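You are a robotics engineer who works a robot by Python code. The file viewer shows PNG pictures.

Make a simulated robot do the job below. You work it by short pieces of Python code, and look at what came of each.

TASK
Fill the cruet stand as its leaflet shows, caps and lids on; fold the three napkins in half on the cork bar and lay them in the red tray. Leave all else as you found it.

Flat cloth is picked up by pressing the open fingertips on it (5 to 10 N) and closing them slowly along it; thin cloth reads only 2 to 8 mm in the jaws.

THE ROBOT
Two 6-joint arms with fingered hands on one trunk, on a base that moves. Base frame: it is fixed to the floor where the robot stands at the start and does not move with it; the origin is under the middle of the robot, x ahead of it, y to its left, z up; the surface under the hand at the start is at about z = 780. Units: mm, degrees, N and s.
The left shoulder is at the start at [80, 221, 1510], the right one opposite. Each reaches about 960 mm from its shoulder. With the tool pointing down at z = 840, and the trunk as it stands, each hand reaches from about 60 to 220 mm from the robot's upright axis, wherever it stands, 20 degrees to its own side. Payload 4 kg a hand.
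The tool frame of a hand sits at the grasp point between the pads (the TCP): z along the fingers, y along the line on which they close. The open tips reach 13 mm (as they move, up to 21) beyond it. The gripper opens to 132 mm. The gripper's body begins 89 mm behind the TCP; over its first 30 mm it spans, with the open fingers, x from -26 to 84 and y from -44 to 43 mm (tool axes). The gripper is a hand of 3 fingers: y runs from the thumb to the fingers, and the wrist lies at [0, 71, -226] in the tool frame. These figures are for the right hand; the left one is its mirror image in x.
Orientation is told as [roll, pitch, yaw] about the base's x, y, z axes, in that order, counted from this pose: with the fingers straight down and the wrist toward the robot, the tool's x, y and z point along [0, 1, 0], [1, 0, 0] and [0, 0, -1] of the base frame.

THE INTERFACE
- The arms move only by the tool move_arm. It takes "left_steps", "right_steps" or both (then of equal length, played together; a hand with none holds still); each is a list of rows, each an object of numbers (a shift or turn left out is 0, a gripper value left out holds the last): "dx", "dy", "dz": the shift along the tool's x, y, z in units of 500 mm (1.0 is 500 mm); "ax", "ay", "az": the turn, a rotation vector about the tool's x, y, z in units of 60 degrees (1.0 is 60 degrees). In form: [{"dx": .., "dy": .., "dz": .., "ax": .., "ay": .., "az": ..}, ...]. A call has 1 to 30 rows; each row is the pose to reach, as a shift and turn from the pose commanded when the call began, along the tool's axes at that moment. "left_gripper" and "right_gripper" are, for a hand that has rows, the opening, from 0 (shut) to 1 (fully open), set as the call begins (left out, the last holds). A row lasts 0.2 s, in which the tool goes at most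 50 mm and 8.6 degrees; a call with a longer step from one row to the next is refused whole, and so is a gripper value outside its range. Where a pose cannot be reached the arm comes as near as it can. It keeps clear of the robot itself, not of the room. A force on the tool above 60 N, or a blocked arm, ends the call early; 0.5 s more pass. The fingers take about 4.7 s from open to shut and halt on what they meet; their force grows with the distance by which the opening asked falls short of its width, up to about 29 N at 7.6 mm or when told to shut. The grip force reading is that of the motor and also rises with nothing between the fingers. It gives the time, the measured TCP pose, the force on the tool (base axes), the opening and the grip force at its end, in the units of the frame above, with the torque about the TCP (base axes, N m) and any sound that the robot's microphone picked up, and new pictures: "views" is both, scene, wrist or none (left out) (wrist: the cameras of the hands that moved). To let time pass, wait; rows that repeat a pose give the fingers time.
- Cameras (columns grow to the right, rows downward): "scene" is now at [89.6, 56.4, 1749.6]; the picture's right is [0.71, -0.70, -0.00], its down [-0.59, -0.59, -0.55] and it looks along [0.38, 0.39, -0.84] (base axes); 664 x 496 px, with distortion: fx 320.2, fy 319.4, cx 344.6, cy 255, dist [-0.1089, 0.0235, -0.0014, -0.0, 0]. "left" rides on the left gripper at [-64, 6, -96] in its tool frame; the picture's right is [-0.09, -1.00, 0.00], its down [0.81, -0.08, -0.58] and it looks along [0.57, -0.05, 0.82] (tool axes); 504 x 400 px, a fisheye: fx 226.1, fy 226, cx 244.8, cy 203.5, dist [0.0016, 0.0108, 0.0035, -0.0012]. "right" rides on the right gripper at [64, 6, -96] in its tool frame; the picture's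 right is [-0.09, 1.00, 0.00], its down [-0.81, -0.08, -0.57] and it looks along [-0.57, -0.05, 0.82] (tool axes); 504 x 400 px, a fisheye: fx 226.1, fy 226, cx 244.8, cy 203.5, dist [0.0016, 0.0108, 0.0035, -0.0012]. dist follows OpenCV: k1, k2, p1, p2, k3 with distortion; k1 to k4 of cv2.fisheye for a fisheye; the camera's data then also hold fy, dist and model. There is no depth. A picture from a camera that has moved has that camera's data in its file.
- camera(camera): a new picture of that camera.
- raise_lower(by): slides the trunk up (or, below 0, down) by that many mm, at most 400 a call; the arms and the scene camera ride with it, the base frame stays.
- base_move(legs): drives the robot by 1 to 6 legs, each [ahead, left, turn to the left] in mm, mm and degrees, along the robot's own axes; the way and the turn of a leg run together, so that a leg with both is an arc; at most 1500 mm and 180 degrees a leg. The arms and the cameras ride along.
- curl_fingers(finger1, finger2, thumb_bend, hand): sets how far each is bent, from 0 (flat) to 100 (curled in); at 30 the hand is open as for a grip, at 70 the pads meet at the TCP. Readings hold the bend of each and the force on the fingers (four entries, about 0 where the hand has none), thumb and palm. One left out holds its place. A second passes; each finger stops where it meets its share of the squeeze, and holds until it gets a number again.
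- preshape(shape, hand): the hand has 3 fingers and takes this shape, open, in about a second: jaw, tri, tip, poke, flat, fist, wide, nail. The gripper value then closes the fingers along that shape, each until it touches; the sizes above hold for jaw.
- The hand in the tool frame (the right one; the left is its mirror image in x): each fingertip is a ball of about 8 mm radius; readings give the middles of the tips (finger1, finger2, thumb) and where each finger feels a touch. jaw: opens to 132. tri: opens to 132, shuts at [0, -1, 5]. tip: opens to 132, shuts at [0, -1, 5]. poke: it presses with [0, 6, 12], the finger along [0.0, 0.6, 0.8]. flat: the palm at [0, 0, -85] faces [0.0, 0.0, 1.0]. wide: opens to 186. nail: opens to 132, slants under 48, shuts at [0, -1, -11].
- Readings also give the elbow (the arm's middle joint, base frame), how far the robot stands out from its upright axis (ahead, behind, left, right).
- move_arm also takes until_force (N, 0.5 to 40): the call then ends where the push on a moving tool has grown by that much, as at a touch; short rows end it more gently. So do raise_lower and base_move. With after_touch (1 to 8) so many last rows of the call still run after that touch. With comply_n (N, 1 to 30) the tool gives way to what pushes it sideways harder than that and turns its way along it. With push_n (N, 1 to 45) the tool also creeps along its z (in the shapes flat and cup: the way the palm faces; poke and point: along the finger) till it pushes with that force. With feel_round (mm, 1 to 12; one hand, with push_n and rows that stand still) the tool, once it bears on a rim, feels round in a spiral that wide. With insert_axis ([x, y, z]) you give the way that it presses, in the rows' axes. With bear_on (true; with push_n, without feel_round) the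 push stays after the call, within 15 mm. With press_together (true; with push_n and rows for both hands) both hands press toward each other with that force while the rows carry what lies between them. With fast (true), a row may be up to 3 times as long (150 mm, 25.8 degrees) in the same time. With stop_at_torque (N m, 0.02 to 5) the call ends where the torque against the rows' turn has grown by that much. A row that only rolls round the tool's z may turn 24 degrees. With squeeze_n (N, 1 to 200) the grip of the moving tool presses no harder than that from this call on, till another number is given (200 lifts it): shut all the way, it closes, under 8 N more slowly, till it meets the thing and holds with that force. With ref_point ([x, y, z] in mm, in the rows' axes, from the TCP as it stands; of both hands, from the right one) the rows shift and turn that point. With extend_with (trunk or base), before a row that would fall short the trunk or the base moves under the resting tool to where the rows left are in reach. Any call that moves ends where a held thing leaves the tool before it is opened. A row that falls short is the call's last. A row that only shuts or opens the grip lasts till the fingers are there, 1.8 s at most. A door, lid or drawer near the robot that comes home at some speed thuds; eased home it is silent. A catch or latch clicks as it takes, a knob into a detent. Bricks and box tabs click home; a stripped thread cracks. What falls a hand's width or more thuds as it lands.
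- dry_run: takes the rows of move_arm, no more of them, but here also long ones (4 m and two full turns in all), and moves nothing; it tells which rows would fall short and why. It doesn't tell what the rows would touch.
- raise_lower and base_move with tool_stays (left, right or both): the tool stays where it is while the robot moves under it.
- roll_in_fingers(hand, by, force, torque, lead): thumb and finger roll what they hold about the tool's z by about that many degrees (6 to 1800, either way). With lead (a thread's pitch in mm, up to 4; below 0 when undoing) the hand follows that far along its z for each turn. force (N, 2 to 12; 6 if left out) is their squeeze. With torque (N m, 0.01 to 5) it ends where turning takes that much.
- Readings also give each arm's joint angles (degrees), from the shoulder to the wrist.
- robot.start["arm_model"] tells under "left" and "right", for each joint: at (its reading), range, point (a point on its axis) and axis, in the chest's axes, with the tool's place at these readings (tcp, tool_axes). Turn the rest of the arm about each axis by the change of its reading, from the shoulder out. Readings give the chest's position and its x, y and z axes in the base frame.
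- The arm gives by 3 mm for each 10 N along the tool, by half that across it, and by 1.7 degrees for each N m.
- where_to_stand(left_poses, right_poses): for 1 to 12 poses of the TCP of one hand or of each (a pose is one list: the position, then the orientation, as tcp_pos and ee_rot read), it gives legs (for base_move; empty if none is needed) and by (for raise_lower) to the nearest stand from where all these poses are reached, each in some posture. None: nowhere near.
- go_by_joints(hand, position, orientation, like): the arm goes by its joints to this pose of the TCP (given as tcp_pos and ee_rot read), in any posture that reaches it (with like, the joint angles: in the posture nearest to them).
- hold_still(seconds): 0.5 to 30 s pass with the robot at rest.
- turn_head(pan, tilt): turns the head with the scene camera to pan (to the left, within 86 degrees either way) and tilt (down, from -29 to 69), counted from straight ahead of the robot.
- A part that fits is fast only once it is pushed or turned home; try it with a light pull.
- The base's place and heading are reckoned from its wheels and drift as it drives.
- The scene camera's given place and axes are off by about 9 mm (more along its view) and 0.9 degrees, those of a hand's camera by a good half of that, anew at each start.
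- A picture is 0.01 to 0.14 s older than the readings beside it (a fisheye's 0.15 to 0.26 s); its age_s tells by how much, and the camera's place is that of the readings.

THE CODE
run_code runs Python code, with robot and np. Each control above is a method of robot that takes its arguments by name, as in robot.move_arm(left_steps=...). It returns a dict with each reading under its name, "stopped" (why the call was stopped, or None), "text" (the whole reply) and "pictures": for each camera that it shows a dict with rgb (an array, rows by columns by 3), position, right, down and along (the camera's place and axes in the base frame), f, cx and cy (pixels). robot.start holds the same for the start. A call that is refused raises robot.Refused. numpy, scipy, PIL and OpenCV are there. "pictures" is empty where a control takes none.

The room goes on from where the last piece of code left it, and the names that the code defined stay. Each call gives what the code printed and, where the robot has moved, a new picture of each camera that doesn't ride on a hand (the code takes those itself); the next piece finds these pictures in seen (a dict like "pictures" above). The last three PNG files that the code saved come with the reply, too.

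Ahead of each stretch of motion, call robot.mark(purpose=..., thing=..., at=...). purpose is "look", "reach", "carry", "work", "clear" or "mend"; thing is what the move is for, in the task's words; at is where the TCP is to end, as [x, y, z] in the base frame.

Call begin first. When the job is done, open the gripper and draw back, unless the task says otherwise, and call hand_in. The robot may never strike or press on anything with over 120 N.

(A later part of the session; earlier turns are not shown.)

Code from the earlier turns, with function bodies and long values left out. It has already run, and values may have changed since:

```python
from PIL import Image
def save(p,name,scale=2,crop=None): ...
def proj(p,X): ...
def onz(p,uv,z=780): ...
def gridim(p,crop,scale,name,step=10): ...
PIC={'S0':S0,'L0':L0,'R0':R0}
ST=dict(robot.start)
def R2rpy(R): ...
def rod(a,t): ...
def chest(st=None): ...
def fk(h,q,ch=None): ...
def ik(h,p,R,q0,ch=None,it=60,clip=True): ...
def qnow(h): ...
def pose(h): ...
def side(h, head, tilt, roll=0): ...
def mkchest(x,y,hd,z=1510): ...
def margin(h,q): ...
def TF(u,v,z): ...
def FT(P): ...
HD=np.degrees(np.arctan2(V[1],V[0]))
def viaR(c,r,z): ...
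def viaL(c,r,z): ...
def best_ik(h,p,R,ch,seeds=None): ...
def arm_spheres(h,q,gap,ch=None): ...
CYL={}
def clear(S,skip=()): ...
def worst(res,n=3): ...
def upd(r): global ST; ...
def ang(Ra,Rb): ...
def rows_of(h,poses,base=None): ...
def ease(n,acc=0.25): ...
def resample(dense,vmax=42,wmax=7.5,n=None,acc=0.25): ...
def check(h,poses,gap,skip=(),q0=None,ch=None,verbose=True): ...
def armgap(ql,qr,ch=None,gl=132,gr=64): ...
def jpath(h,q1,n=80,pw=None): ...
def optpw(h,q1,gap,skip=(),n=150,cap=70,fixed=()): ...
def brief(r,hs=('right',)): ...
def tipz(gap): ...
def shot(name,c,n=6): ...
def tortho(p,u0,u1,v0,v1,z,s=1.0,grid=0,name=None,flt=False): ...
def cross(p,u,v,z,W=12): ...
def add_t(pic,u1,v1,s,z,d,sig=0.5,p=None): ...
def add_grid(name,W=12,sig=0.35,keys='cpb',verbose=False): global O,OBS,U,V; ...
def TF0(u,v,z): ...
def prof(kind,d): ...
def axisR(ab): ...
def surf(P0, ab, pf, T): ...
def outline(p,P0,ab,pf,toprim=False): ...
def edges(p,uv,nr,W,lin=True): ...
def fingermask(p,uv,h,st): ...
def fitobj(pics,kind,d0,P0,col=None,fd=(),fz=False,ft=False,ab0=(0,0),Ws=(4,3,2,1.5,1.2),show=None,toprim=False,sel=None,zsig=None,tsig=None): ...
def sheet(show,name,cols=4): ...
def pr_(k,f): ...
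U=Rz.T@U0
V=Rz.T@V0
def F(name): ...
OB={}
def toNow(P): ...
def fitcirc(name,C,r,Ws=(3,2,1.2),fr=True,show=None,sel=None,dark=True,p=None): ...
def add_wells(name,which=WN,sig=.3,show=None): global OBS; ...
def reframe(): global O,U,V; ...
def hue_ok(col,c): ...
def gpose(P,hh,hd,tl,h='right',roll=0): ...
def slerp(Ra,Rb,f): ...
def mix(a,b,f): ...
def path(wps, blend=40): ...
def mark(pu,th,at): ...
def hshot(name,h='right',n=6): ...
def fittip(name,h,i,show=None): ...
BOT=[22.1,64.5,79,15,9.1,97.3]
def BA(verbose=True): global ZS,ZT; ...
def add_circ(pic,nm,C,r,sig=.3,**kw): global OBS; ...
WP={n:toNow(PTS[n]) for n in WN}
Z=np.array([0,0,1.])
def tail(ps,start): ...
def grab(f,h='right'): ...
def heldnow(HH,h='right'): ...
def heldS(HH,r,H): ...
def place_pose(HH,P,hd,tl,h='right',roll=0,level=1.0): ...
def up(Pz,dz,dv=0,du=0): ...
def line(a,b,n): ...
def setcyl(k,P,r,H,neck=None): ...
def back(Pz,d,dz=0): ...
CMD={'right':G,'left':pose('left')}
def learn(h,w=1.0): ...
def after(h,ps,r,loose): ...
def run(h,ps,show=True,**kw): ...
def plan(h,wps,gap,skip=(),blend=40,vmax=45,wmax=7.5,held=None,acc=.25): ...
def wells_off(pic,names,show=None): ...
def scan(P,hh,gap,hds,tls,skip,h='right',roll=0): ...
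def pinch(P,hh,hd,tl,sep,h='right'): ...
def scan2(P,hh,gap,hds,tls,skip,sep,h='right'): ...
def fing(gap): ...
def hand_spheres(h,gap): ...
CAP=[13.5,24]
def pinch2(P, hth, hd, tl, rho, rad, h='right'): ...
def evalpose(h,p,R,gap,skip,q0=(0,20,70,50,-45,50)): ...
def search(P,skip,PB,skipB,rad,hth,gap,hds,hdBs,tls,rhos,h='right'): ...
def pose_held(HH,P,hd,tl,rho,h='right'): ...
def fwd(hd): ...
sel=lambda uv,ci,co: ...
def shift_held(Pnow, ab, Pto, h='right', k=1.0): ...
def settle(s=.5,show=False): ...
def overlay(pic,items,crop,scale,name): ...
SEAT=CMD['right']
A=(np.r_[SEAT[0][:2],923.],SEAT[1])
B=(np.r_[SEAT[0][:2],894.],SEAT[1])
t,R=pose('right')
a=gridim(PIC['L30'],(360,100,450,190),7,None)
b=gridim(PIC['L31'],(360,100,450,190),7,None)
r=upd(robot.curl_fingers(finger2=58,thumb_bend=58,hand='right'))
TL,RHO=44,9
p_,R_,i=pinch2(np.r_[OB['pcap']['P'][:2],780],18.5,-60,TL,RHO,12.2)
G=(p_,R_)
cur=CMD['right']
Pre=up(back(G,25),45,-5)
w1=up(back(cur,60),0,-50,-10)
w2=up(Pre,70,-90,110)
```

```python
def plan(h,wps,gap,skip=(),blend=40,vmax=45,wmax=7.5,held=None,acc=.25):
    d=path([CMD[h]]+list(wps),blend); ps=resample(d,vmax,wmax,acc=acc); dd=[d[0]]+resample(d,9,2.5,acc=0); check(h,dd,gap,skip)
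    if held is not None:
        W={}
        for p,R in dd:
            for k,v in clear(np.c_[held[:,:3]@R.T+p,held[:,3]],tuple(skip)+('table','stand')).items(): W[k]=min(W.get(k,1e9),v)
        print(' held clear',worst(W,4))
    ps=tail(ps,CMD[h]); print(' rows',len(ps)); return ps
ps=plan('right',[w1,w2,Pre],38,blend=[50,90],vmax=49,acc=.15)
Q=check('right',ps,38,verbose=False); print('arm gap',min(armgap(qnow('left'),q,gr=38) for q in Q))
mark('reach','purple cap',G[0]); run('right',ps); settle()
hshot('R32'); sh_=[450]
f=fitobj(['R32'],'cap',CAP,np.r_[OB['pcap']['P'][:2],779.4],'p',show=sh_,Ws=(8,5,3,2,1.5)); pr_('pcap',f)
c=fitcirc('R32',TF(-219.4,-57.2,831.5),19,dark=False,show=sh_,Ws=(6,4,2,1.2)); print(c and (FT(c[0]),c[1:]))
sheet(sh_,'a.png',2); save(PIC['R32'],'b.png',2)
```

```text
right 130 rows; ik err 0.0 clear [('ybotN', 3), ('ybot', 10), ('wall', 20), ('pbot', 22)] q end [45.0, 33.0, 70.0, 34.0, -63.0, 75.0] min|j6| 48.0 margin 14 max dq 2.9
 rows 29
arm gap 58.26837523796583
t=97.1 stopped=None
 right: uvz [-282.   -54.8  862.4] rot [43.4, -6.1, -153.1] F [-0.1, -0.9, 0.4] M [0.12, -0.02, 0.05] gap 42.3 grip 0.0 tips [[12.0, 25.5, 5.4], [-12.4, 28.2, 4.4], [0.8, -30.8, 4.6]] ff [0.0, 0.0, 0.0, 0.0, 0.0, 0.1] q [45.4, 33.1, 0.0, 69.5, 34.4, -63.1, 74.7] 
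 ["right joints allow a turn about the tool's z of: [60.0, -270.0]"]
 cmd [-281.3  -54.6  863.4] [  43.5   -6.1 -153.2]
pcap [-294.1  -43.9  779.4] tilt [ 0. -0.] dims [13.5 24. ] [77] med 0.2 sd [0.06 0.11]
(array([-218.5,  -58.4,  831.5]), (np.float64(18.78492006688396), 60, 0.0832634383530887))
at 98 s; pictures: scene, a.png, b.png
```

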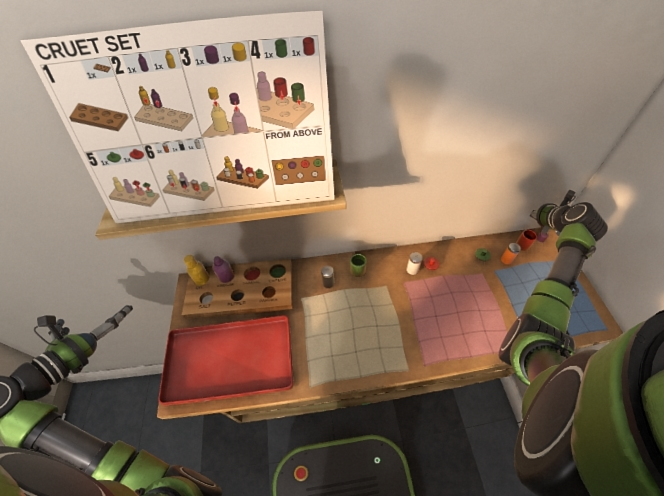

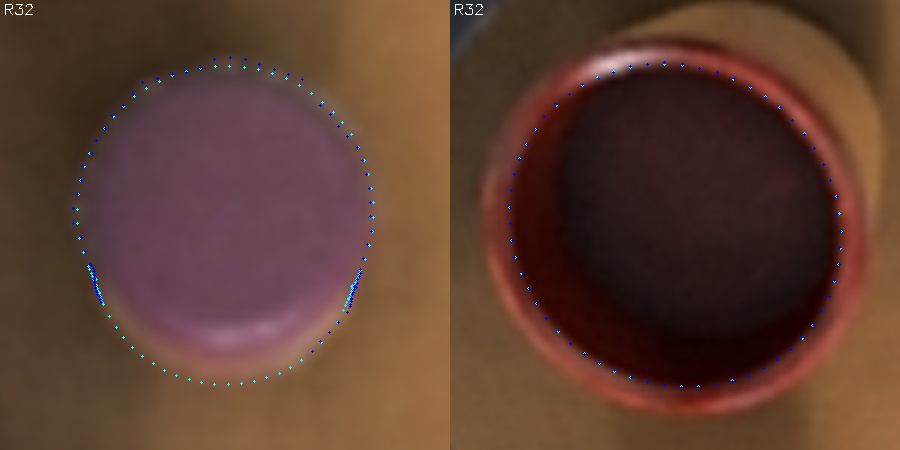

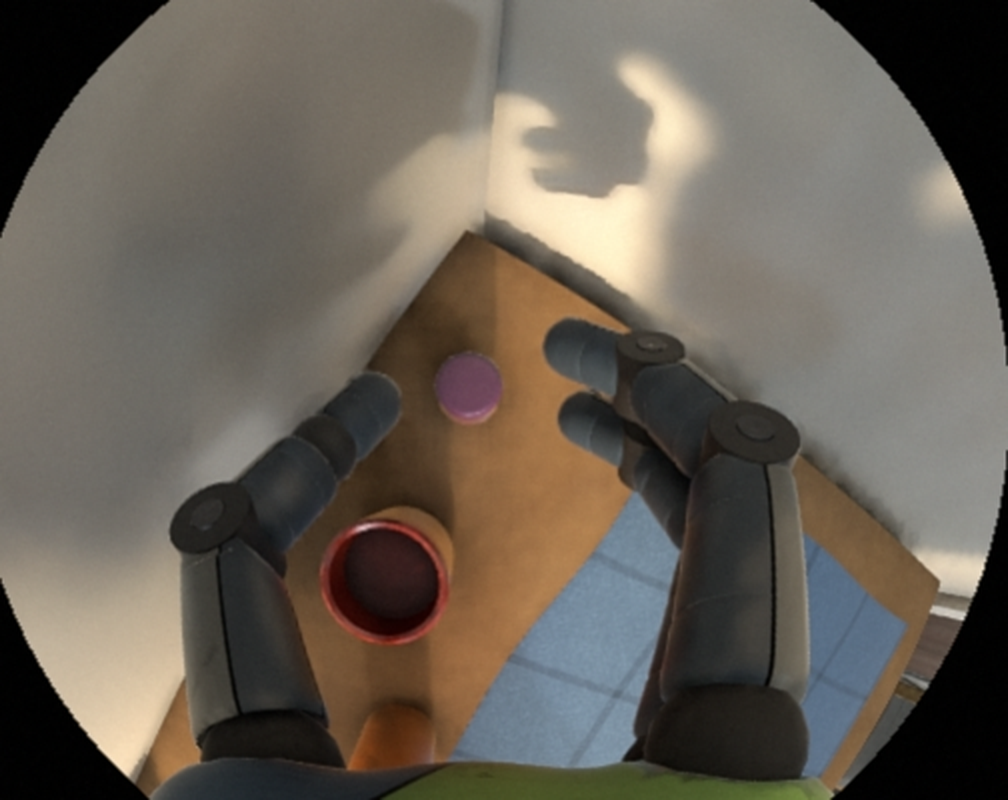

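```python
OB['pcap']=f; CYL['pcap'][:2]=FT(f['P'])[:2]; CYL['rjar'][:2]=FT(c[0])[:2]; OB['rjar']['P']=np.r_[c[0][:2],779.4]
print(FT(onz(F('R32'),np.array([[469,231],[370,362],[137,770],[940,582]])/2-.25,779.4)))
for hd in(-56,-60,-64):
    p_,R_,i=pinch2(np.r_[f['P'][:2],780],18.5,hd,TL,RHO,12.2); print(hd,evalpose('right',p_,R_,(35,40,44),('pcap',)),evalpose('right',p_,R_,(35,36,36),('pcap',)))
p_,R_,i=pinch2(np.r_[f['P'][:2],780],18.5,-61,TL,RHO,12.2); G=(p_,R_)
ps=plan('right',[up(G,22),G],(35,40,40),skip=('pcap',),blend=14,vmax=14)
```

```text
[[-364.3    1.2  779.4]
 [-282.8    2.5  779.4]
 [  10.1    6.6  779.4]
 [-362.9 -395.8  779.4]]
-56 (np.float64(1.6439431742602189), [('rjar', 2), ('table', 8)], np.float64(49.98364530000153)) (np.float64(1.4475137420648618), [('rjar', 1), ('table', 8)], np.float64(49.98364530000153))
-60 (np.float64(3.7646380150008216), [('rjar', 4), ('wall', 8)], np.float64(51.0167416854133)) (np.float64(3.521114285604499), [('rjar', 4), ('table', 8)], np.float64(51.0167416854133))
-64 (np.float64(4.007625171216526), [('wall', 4), ('rjar', 7)], np.float64(51.632770685916135)) (np.float64(5.0875460264316175), [('wall', 5), ('rjar', 6)], np.float64(51.632770685916135))
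right 9 rows; ik err 0.0 clear [('rjar', 4), ('wall', 7), ('table', 8), ('pap', 44)] q end [45.0, 36.0, 54.0, 38.0, -52.0, 68.0] min|j6| 52.0 margin 52 max dq 2.2
 rows 8
at 98 s; pictures: none, as the robot has not moved
```

```python
run('right',ps,until_force=4); settle()
hshot('R33'); sh_=[450]
f=fitobj(['R33'],'cap',CAP,f['P'],'p',show=sh_,Ws=(6,4,3,2,1.5)); pr_('pcap',f); t,R=pose('right'); print([FT(t+R@np.array(a)) for a in ST['right_fingertips']]); print('cap in tool',((f['P']+Z*17-t)@R).round(1))
sheet(sh_,'a.png',1); save(PIC['R33'],'b.png',2)
```

```text
t=100.9 stopped=None
 right: uvz [-295.   -42.5  802.3] rot [43.5, -6.5, -154.1] F [0.4, -0.7, 0.3] M [0.09, 0.03, -0.02] gap 42.3 grip 0.0 tips [[12.0, 25.5, 5.4], [-12.4, 28.2, 4.4], [0.8, -30.8, 4.6]] ff [0.0, 0.0, 0.0, 0.0, 0.1, 0.1] q [45.0, 36.5, 0.0, 53.6, 37.8, -52.1, 67.2] 
 ["right joints allow a turn about the tool's z of: [60.0, -100.0]"]
 cmd [-294.7  -42.8  803.2] [  43.6   -6.3 -154.2]
pcap [-294.3  -44.3  779.4] tilt [ 0. -0.] dims [13.5 24. ] [97] med 0.18 sd [0.05 0.04]
[array([-320.2,  -55.9,  809.4]), array([-307.9,  -70.3,  793.7]), array([-281. ,  -16.2,  795.9])]
cap in tool [-5.3 -0.4  3. ]
at 101 s; pictures: scene, a.png, b.png
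```

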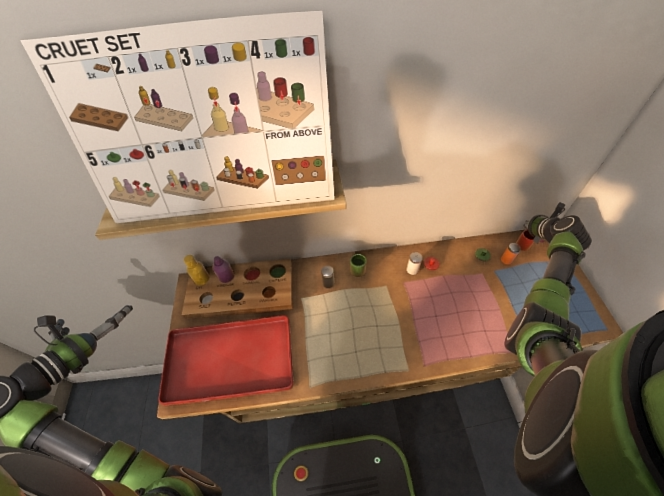

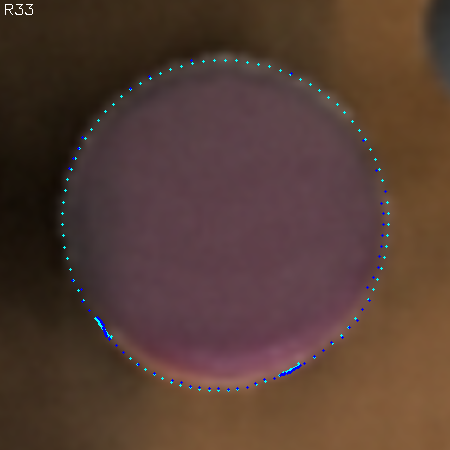

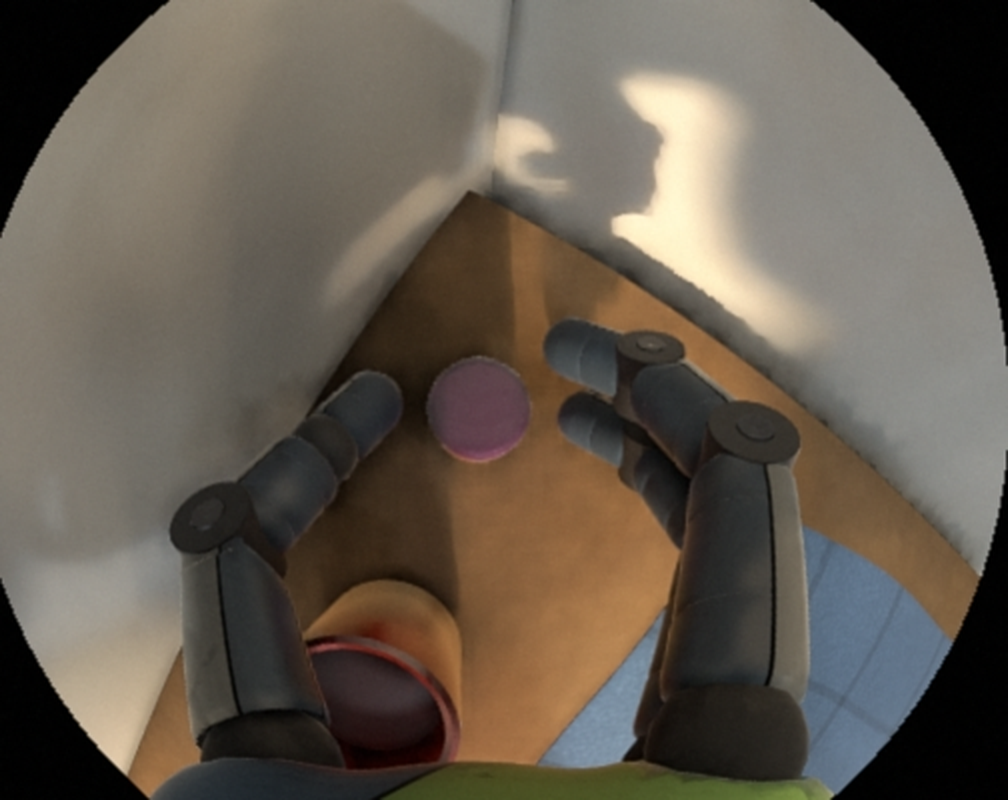

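```python
r=upd(robot.curl_fingers(finger2=66,thumb_bend=64.5,hand='right')); brief(r)
hshot('R34'); sh_=[450]
f1=fitobj(['R34'],'cap',CAP,f['P'],'p',show=sh_); pr_('pcap',f1); HH=grab(f1); print(HH)
sheet(sh_,'a.png',1); save(PIC['R34'],'b.png',2); CYL.pop('pcap')
NK=np.r_[WP['Wpurple'][:2],888.6]-V*2.4-U*.7; HDP=-24
Hv=pose_held(HH,NK+Z*4,HDP,TL,RHO); cur=CMD['right']
a=up(cur,75,-8,6); a2=up(cur,130,-70,150); b=up(Hv,14,-75,-70)
ps=plan('right',[a,a2,b,Hv],(35,22,22),blend=[35,70,50],held=heldS(HH,13.5,24),vmax=49,acc=.15)
```

```text
t=102.7 stopped=None
 right: uvz [-295.6  -43.1  802.8] rot [43.6, -6.6, -154.1] F [-0.1, -1.1, 1.6] M [0.12, 0.05, 0.01] gap 32.5 grip 8.6 tips [[12.0, 25.5, 5.4], [-12.1, 16.1, 5.7], [0.0, -21.3, 3.9]] ff [0.1, 8.8, 0.0, 0.0, 8.6, 0.0] q [45.1, 36.5, 0.0, 53.6, 37.8, -52.2, 67.2] 
 []
pcap [-294.   -43.5  779.4] tilt [ 0. -0.] dims [13.5 24. ] [43] med 0.15 sd [0.1  0.09]
{'P': array([-17.07192817,  -3.31409839,  15.74145986]), 'a': array([ 0.68504927,  0.11493715, -0.7193726 ])}
right 122 rows; ik err 0.0 clear [('rjar', 4), ('table', 6), ('wall', 9), ('pbotN', 14)] q end [-49.0, 38.0, 69.0, -17.0, -59.0, 140.0] min|j6| 52.0 margin 18 max dq 2.8
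 held clear [('pbotN', 0), ('pbot', 23), ('wall', 31), ('rjar', 32)]
 rows 27
at 103 s; pictures: scene, a.png, b.png
```

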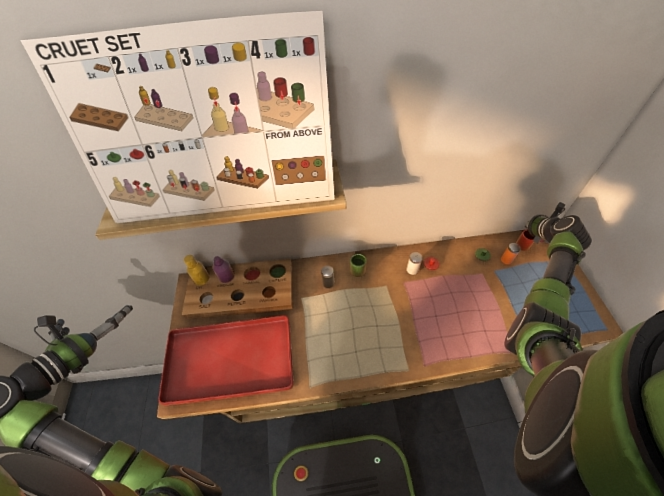

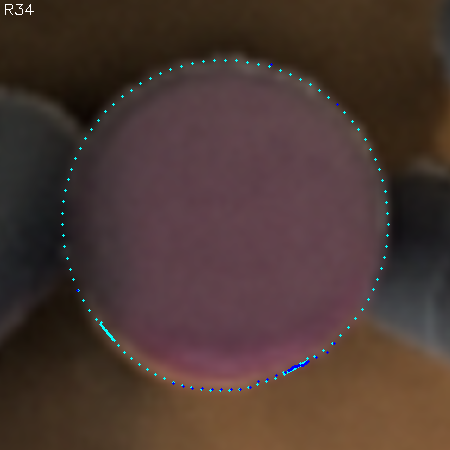

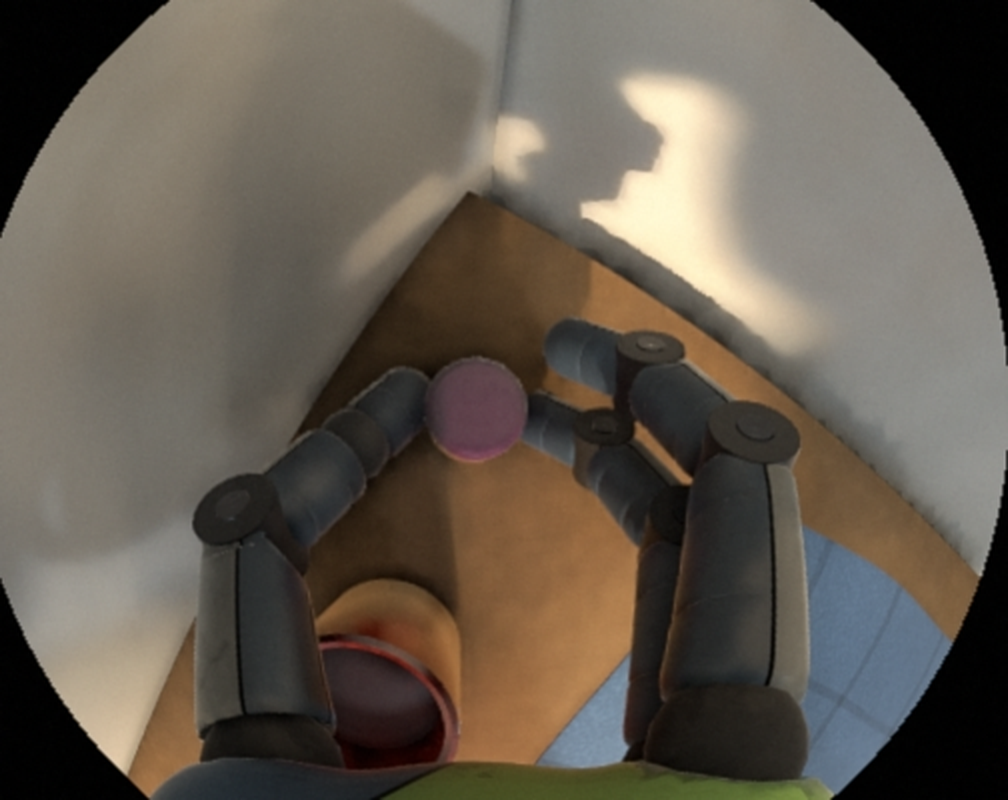

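```python
Hv=pose_held(HH,NK+Z*7,HDP,TL,RHO); b=up(Hv,12,-75,-70)
ps=plan('right',[a,a2,b,Hv],(35,22,22),blend=[35,70,50],held=heldS(HH,13.5,24),vmax=49,acc=.15)
mark('carry','purple cap',Hv[0]-Z*25); run('right',ps); settle()
hshot('R35',n=12); hshot('L35','left',n=12); P,ab=heldnow(HH); print('expected',FT(P),np.degrees(ab).round(1))
sh_=[450]
fc=fitobj(['R35'],'cap',CAP,P,None,show=sh_,Ws=(2,1.5,1.2)); pr_('cap R',fc)
o=wells_off('R35',['Wsalt','Wgreen','Wpep','Wpap'])
capc=proj(F('R35'),fc['P']+Z*20)[0]
for z,r_ in[(791.3+80,14.4),(791.3+64.5,22.1)]:
    c=fitcirc('R35',np.r_[NK[:2],z],r_,fr=False,dark=False,sel=lambda uv,ci,co:np.linalg.norm(uv-capc,axis=1)>26,show=sh_); print(c and (FT(c[0]),np.round(c[1:],2)))
sheet(sh_,'a.png',3)
overlay('L35',[('cap',CAP,fc['P'],fc['ab'],(0,255,255)),('bot',BOT,np.r_[NK[:2],791.3],(0,0),(255,0,0))],(410,110,480,180),14,'c.png')
```

```text
right 122 rows; ik err 0.0 clear [('rjar', 4), ('table', 6), ('wall', 9), ('shelf', 14)] q end [-49.0, 38.0, 70.0, -17.0, -60.0, 140.0] min|j6| 52.0 margin 18 max dq 2.8
 held clear [('pbotN', 3), ('pbot', 26), ('wall', 31), ('rjar', 32)]
 rows 27
t=109.1 stopped=None
 right: uvz [678.6 -40.9 918.5] rot [43.7, -6.5, -117.2] F [-0.2, -1.1, -0.3] M [0.09, -0.09, 0.07] gap 31.5 grip 9.2 tips [[12.0, 25.5, 5.4], [-12.0, 16.6, 7.1], [0.2, -19.1, 3.3]] ff [0.0, 9.1, 0.0, 0.0, 9.1, 0.0] q [-49.1, 37.8, 0.0, 70.7, -17.2, -59.6, 139.6] 
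 ["right joints allow a turn about the tool's z of: [20.0, -100.0]"]
 cmd [679.3 -41.1 918.9] [  43.6   -6.6 -117.2]
expected [679.4 -42.1 895.1] [ 0.  -0.1]
cap R [679.3 -42.5 895.1] tilt [ 0. -0.] dims [13.5 24. ] [99] med 0.22 sd [0.06 0.04]
   R35 Wsalt [-0.9 -2.   0. ] [18.25 60.    0.11]
   R35 Wpep [-0.9 -2.3  0. ] [18.01 60.    0.08]
None
(array([680.2, -42.6, 855.8]), array([22.1 , 25.  ,  0.23]))
at 110 s; pictures: scene, a.png, c.png
```

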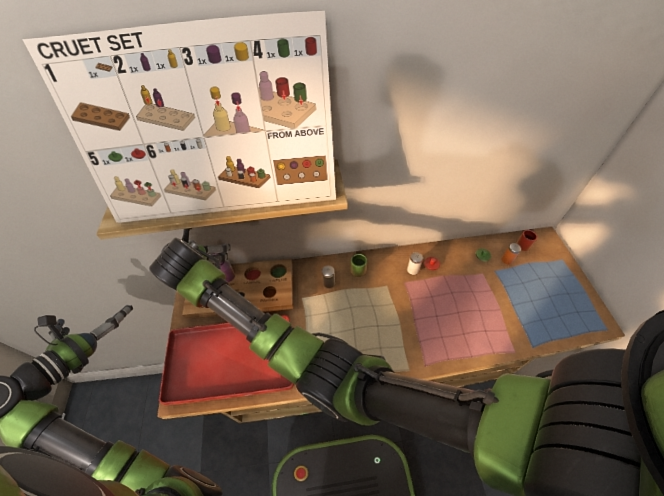

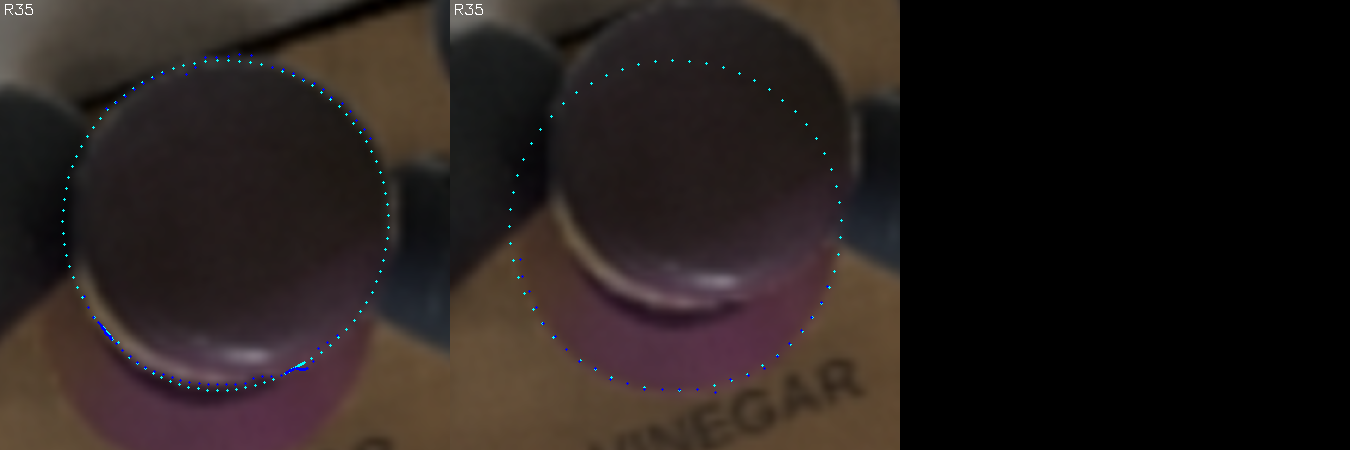

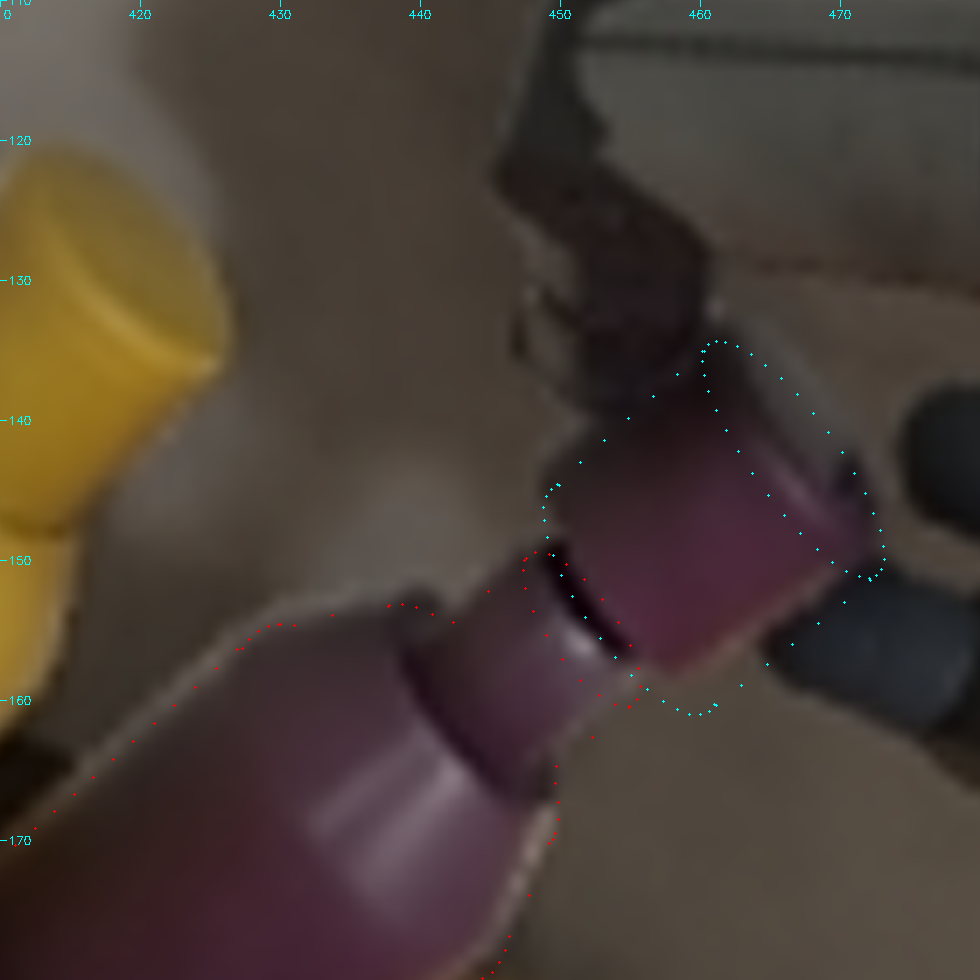

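```python
mark('work','purple cap',CMD['right'][0]-Z*25)
cur=CMD['right']; a=up(cur,-3,-.3,.6); r=run('right',[a]+line(a,up(a,-29),10),until_force=8); print(FT(heldnow(HH)[0]),r.get('right_touch'))
hshot('R36'); hshot('L36','left'); gridim(PIC['L36'],(380,100,480,200),9,'c.png'); gridim(PIC['R36'],(190,150,290,250),7,'b.png')
```

```text
t=112.4 stopped=None
 right: uvz [679.  -41.2 887.3] rot [43.8, -6.5, -117.2] F [0.0, -1.8, 2.3] M [0.1, -0.15, 0.13] gap 32.5 grip 6.2 tips [[12.0, 25.5, 5.4], [-11.0, 16.2, 5.2], [1.0, -21.5, 3.8]] ff [0.0, 6.1, 0.1, 0.0, 5.8, 0.0] q [-49.2, 36.9, 0.0, 66.9, -18.2, -55.1, 141.3] 
 ["right joints allow a turn about the tool's z of: [20.0, -90.0]"]
 cmd [679.8 -41.3 887. ] [  43.6   -6.6 -117.2]
[680.1 -42.4 863.9] [None, [-9.5, 10.3, 5.5], [-2.1, -13.3, 4.2]]
at 112 s; pictures: scene, c.png, b.png
```

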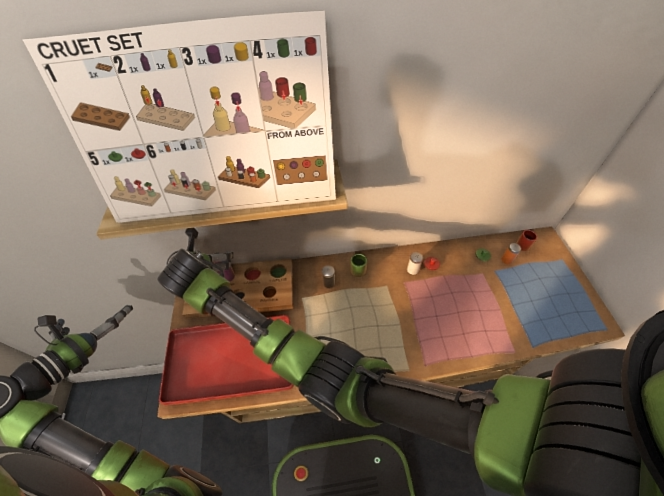

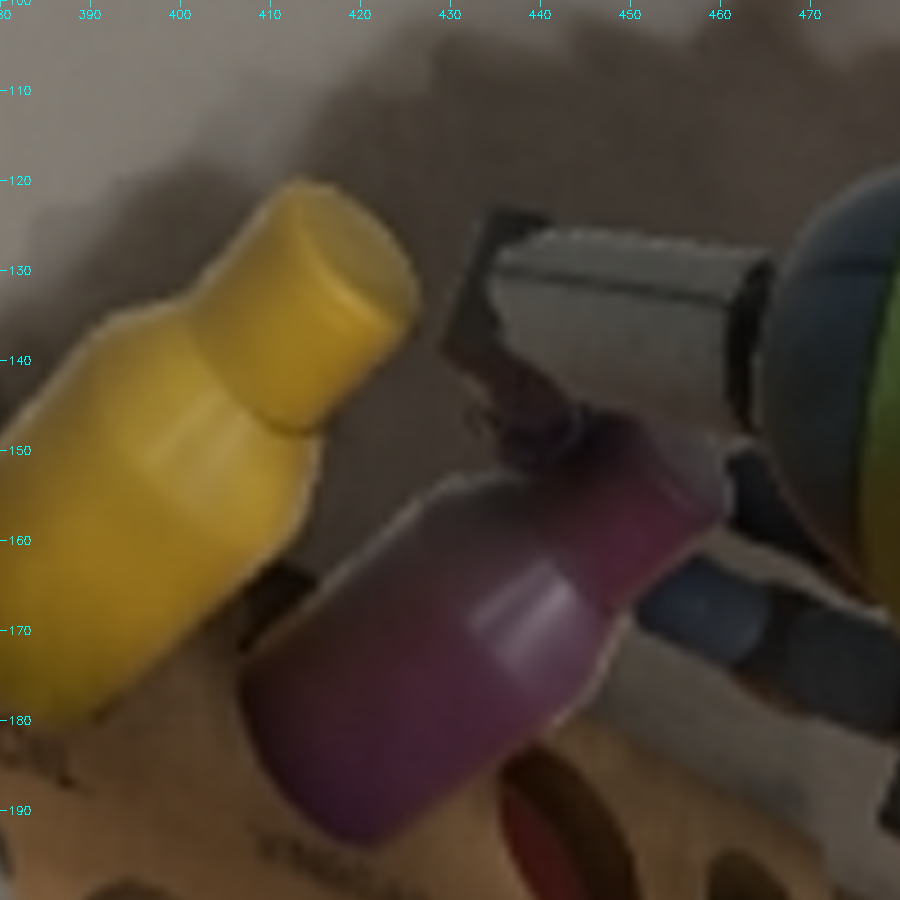

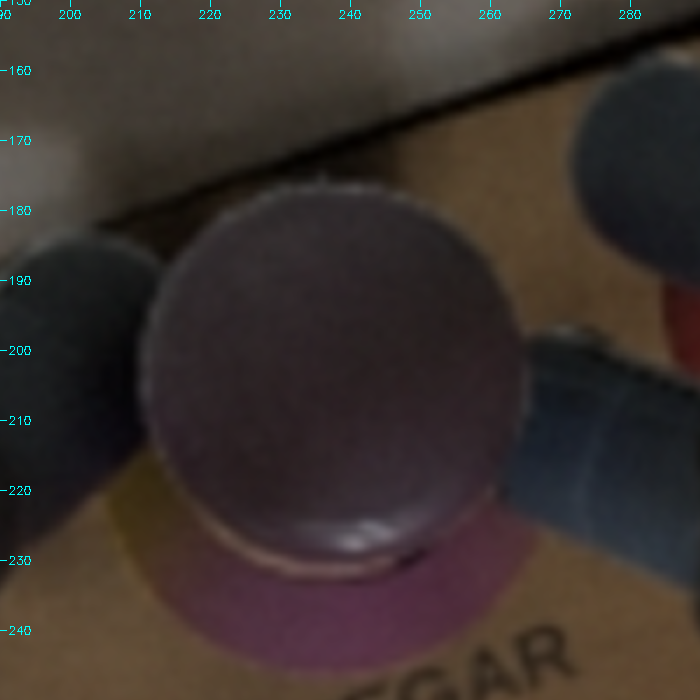

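```python
mark('clear','purple cap',back(CMD['right'],60)[0])
r=upd(robot.curl_fingers(finger2=57,thumb_bend=57,hand='right')); brief(r)
setcyl('pbot',TF(680.4,-42.5,790),22,75,(14,107))
for nm in('R32','R9'):
    try: f=fitobj([nm],'shk',[17,57,17,63],np.r_[OB['pap']['P'][:2],779.4],None); pr_('pap',f)
    except Exception as e: print(e)
P=OB['rjar']['P']
scan(P,39,58,(-60,-50,-40,-30,-20,-10,0),(45,55),('rjar','table'))
scan(np.r_[WP['Wred'][:2],790],39,52,(5,15,25),(45,55),())
scan(np.r_[OB['gjar']['P'][:2],779.4],39,58,(-20,-10,0,10),(45,55),('gjar','table'))
```

```text
t=113.9 stopped=None
 right: uvz [679.2 -41.3 886.2] rot [43.8, -6.5, -117.2] F [-0.4, -1.2, -0.3] M [0.11, -0.12, 0.1] gap 43.1 grip 0.0 tips [[12.0, 25.5, 5.4], [-11.9, 31.0, 5.2], [-0.3, -31.4, 3.6]] ff [0.0, 0.0, 0.0, 0.0, 0.0, 0.0] q [-49.2, 36.8, 0.0, 66.9, -18.2, -55.1, 141.4] 
 []
pap [-141.5  -99.8  779.4] tilt [ 0. -0.] dims [17. 57. 17. 63.] [57] med 0.13 sd [0.09 0.22]
pap [-140.  -101.8  779.4] tilt [ 0. -0.] dims [17. 57. 17. 63.] [125] med 0.3 sd [0.07 0.14]
right tilt 45 | -60: [33, -52, 84] m63 [('wall', 17), ('pap', 24)] | -50: [42, -59, 71] m56 [('wall', 24), ('pap', 26)] | -40: [49, -68, 60] m47 [('pap', 20), ('wall', 29)] | -30: [54, -76, 50] m39 [('pap', 15), ('wall', 34)] | -20: [57, -85, 40] m30 [('pap', 8), ('wall', 40)] | -10: [57, -92, 30] m23 [('pap', 4), ('wall', 46)] | 0: [55, -97, 18] m18 [('pap', 3), ('side', 41)]
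right tilt 55 | -60: [35, -41, 74] m68 [('pap', 11), ('wall', 18)] | -50: [48, -50, 60] m64 [('pap', 11), ('wall', 24)] | -40: [56, -60, 48] m55 [('pap', 9), ('wall', 29)] | -30: [61, -70, 39] m45 [('pap', 5), ('wall', 34)] | -20: [63, -80, 30] m35 [('pap', -1), ('wall', 40)] | -10: [64, -89, 21] m26 [('pap', -4), ('wall', 46)] | 0: [62, -95, 9] m20 [('pap', -2), ('side', 43)]
right tilt 45 | 5: [20, -49, 99] m63 [('pbot', 2), ('stand', 7)] | 15: [33, -55, 84] m60 [('stand', 7), ('pbot', 9)] | 25: [42, -63, 72] m52 [('stand', 7), ('pbot', 13)]
right tilt 55 | 5: [18, -38, 94] m62 [('pbot', 4), ('stand', 6)] | 15: [35, -45, 75] m61 [('stand', 6), ('pbot', 9)] | 25: [47, -53, 61] m62 [('stand', 6), ('pbot', 13)]
right tilt 45 | -20: [19, -53, 101] m38 [('pep', 6), ('wall', 47)] | -10: [32, -59, 86] m38 [('pep', 6), ('wall', 53)] | 0: [42, -68, 73] m39 [('pep', 10), ('wall', 51)] | 10: [49, -77, 63] m38 [('pep', 16), ('wall', 45)]
right tilt 55 | -20: [16, -40, 97] m39 [('pep', -2), ('wall', 47)] | -10: [34, -47, 76] m38 [('pep', 1), ('wall', 53)] | 0: [47, -57, 61] m39 [('pep', 8), ('wall', 53)] | 10: [55, -68, 51] m42 [('pep', 17), ('wall', 47)]
at 114 s; pictures: scene
```

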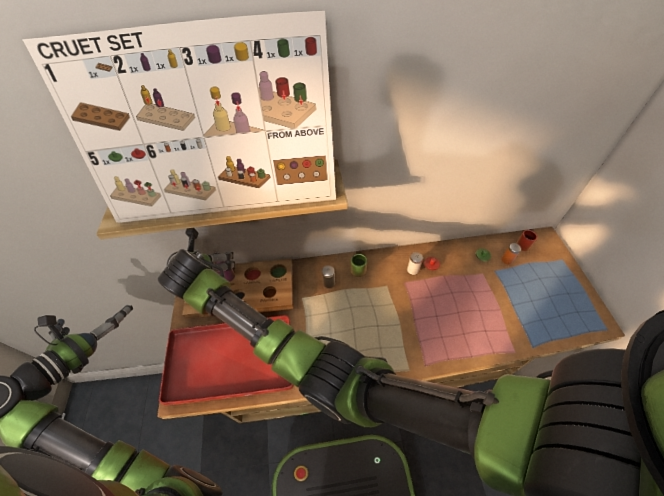

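```python
def gpose(P,hh,hd,tl,h='right',roll=0,zc=3.):
    R=side(h,HD+hd,tl,roll); return np.array(P)+[0,0,hh]-zc*R[:,2],R
CYL['pap'][:2]=[-140.5,-101]
TL=52; G=gpose(OB['rjar']['P'],39,-45,TL); cur=CMD['right']; Pre=up(back(G,25),38)
w1=up(back(cur,60),8,-45,-10); w2=up(Pre,55,-70,130)
ps=plan('right',[w1,w2,Pre],60,blend=[50,90],vmax=49,acc=.15)
```

```text
right 111 rows; ik err 0.0 clear [('ybotN', -5), ('pbot', 13), ('pbotN', 13), ('ybot', 14)] q end [45.0, 19.0, 89.0, 46.0, -65.0, 66.0] min|j6| 55.0 margin 13 max dq 2.3
 rows 25
at 114 s; pictures: none, as the robot has not moved
```

```python
ps=plan('right',[w1,w2,Pre],(35,46,46),blend=[50,90],vmax=49,acc=.15)
mark('reach','red sambal jar',G[0]); run('right',ps); settle()
hshot('R37'); hshot('L37','left'); sh_=[450]
c=fitcirc('R37',OB['rjar']['P']+Z*52,19,dark=False,show=sh_,Ws=(6,4,2,1.2)); print(c and (FT(c[0]),c[1:]))
sheet(sh_,'a.png',1); save(PIC['R37'],'b.png',2); gridim(PIC['L37'],(360,100,490,210),8,'c.png')
```

```text
right 111 rows; ik err 0.0 clear [('ybotN', 0), ('pbotN', 5), ('pbot', 9), ('ybot', 18)] q end [45.0, 19.0, 89.0, 46.0, -65.0, 66.0] min|j6| 55.0 margin 13 max dq 2.3
 rows 25
t=119.6 stopped=None
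 right: uvz [-204.6  -74.2  872.7] rot [52.1, 0.1, -144.7] F [-0.6, -0.6, -0.7] M [-0.02, -0.14, 0.08] gap 43.8 grip 0.0 tips [[12.0, 25.5, 5.4], [-11.9, 31.0, 5.2], [0.0, -32.1, 3.9]] ff [0.0, 0.0, 0.1, 0.1, 0.0, 0.2] q [45.5, 18.6, 0.0, 88.6, 46.3, -64.3, 65.3] 
 ["right joints allow a turn about the tool's z of: [70.0, -260.0]"]
 cmd [-203.1  -74.1  873.4] [  52.     0.  -144.7]
(array([-218.5,  -58.5,  831.4]), (np.float64(18.868783000243695), 60, 0.1257704102907254))
at 120 s; pictures: scene, a.png, b.png, c.png
```

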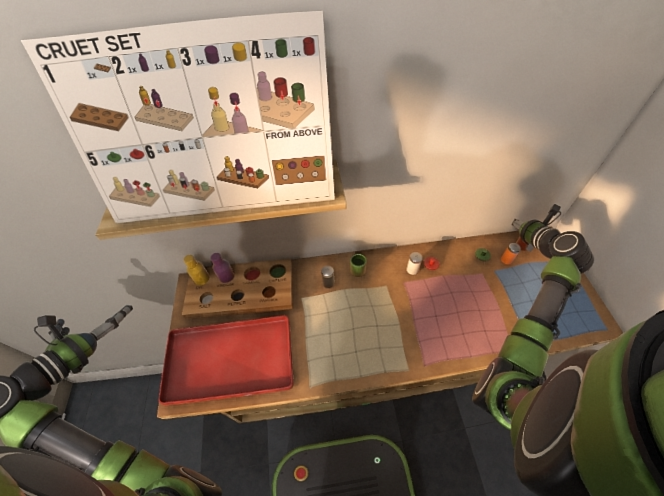

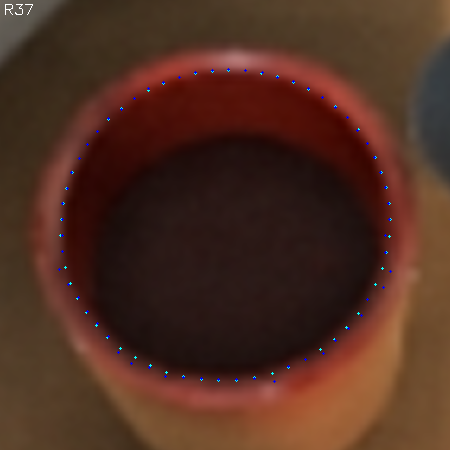

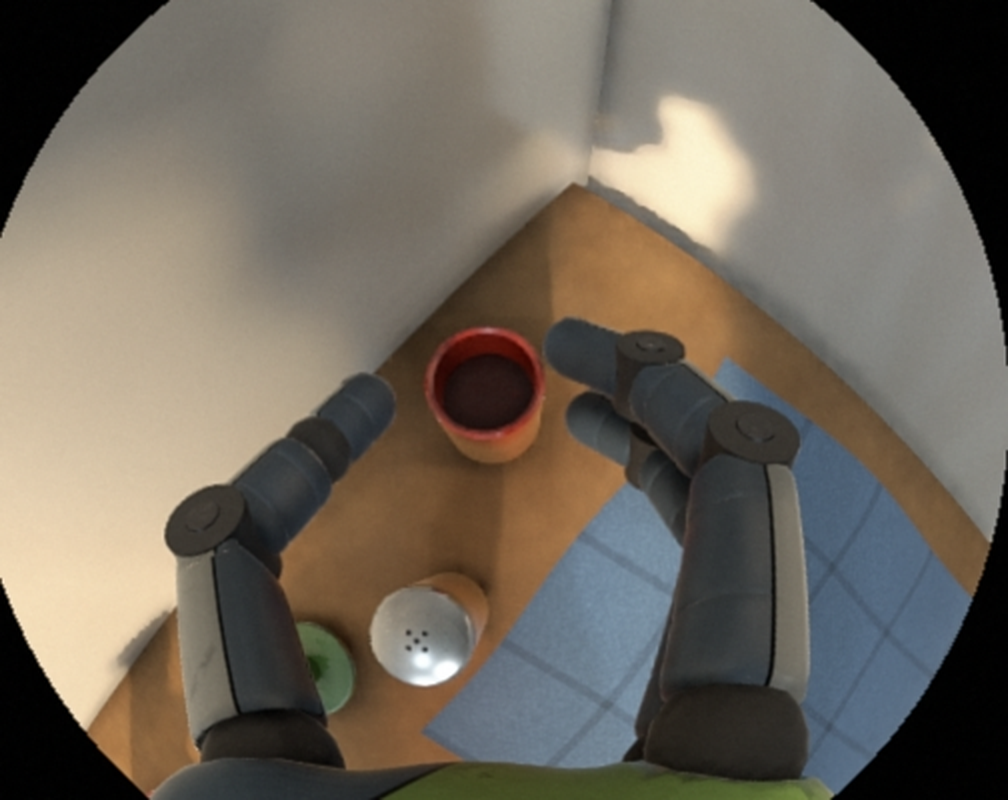

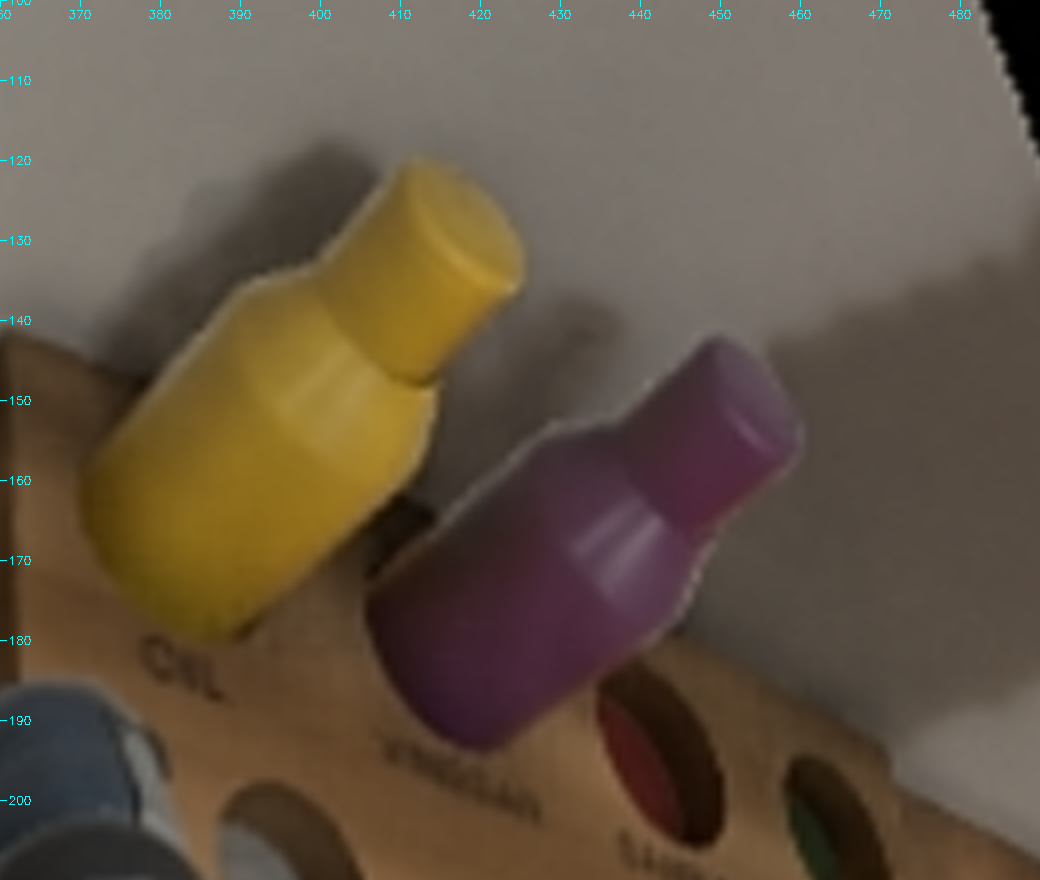

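```python
P=np.r_[c[0][:2],779.4]; G=gpose(P,39,-45,TL); off=CMD['right'][0]-pose('right')[0]; G=(G[0]+off*.5,G[1])
ps=plan('right',[up(G,15),G],60,skip=('rjar',),blend=14,vmax=16)
run('right',ps,grip=60); 
run('right',[CMD['right']],grip=0,squeeze_n=12); print(ST['right_shape'],ST.get('right_touch'))
hshot('R38'); sh_=[450]
c=fitcirc('R38',P+Z*52,19,dark=False,show=sh_,Ws=(6,4,2,1.2)); print(c and (FT(c[0]),c[1:]))
f=fitobj(['R38'],'jar',[22,53],np.r_[c[0][:2],779.4],None,ft=True,show=sh_,Ws=(2,1.5,1.2),tsig=.02); pr_('rjar',f)
sheet(sh_,'a.png',2); save(PIC['R38'],'b.png',2)
```

```text
right 8 rows; ik err 0.0 clear [('pap', 14), ('table', 21), ('wall', 25), ('glid', 74)] q end [45.0, 21.0, 77.0, 50.0, -58.0, 57.0] min|j6| 58.0 margin 50 max dq 1.9
 rows 7
t=121.7 stopped=None
 right: uvz [-216.8  -60.7  820.1] rot [52.1, 0.1, -144.7] F [-0.1, -1.0, -0.5] M [0.05, -0.06, 0.06] gap 59.6 grip 0.1 tips [[12.7, 36.5, 4.7], [-11.8, 38.0, 4.8], [-0.3, -39.3, 3.9]] ff [0.1, 0.0, 0.0, 0.0, 0.0, 0.1] q [45.3, 20.7, 0.0, 76.7, 50.2, -57.7, 57.0] 
 ["right joints allow a turn about the tool's z of: [70.0, -270.0]"]
 cmd [-216.5  -60.3  820.5] [  52.     0.  -144.7]
t=123.3 stopped=None
 right: uvz [-216.8  -60.5  820. ] rot [52.1, 0.1, -144.7] F [0.2, -1.0, -0.3] M [0.09, -0.02, 0.08] gap 39.3 grip 11.7 tips [[11.9, 26.8, 4.8], [-11.5, 26.9, 3.9], [-0.2, -28.1, 2.9]] ff [5.4, 4.7, 0.0, 0.0, 10.3, 0.1] q [45.3, 20.7, 0.0, 76.7, 50.2, -57.7, 57.1] 
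 ["right joints allow a turn about the tool's z of: [70.0, -270.0]"]
 cmd [-216.5  -60.3  820.5] [  52.     0.  -144.7]
tip [[10.2, 19.9, 4.1], [-10.9, 21.1, 5.4], [1.0, -21.6, 4.3]]
(array([-218.8,  -59. ,  831.4]), (np.float64(18.97493752830926), 42, 0.08501487524381567))
rjar [-218.6  -58.5  779.4] tilt [-0.  -1.3] dims [22. 53.] [111] med 0.11 sd [0.06 0.05 0.   0.  ]
at 123 s; pictures: scene, a.png, b.png
```

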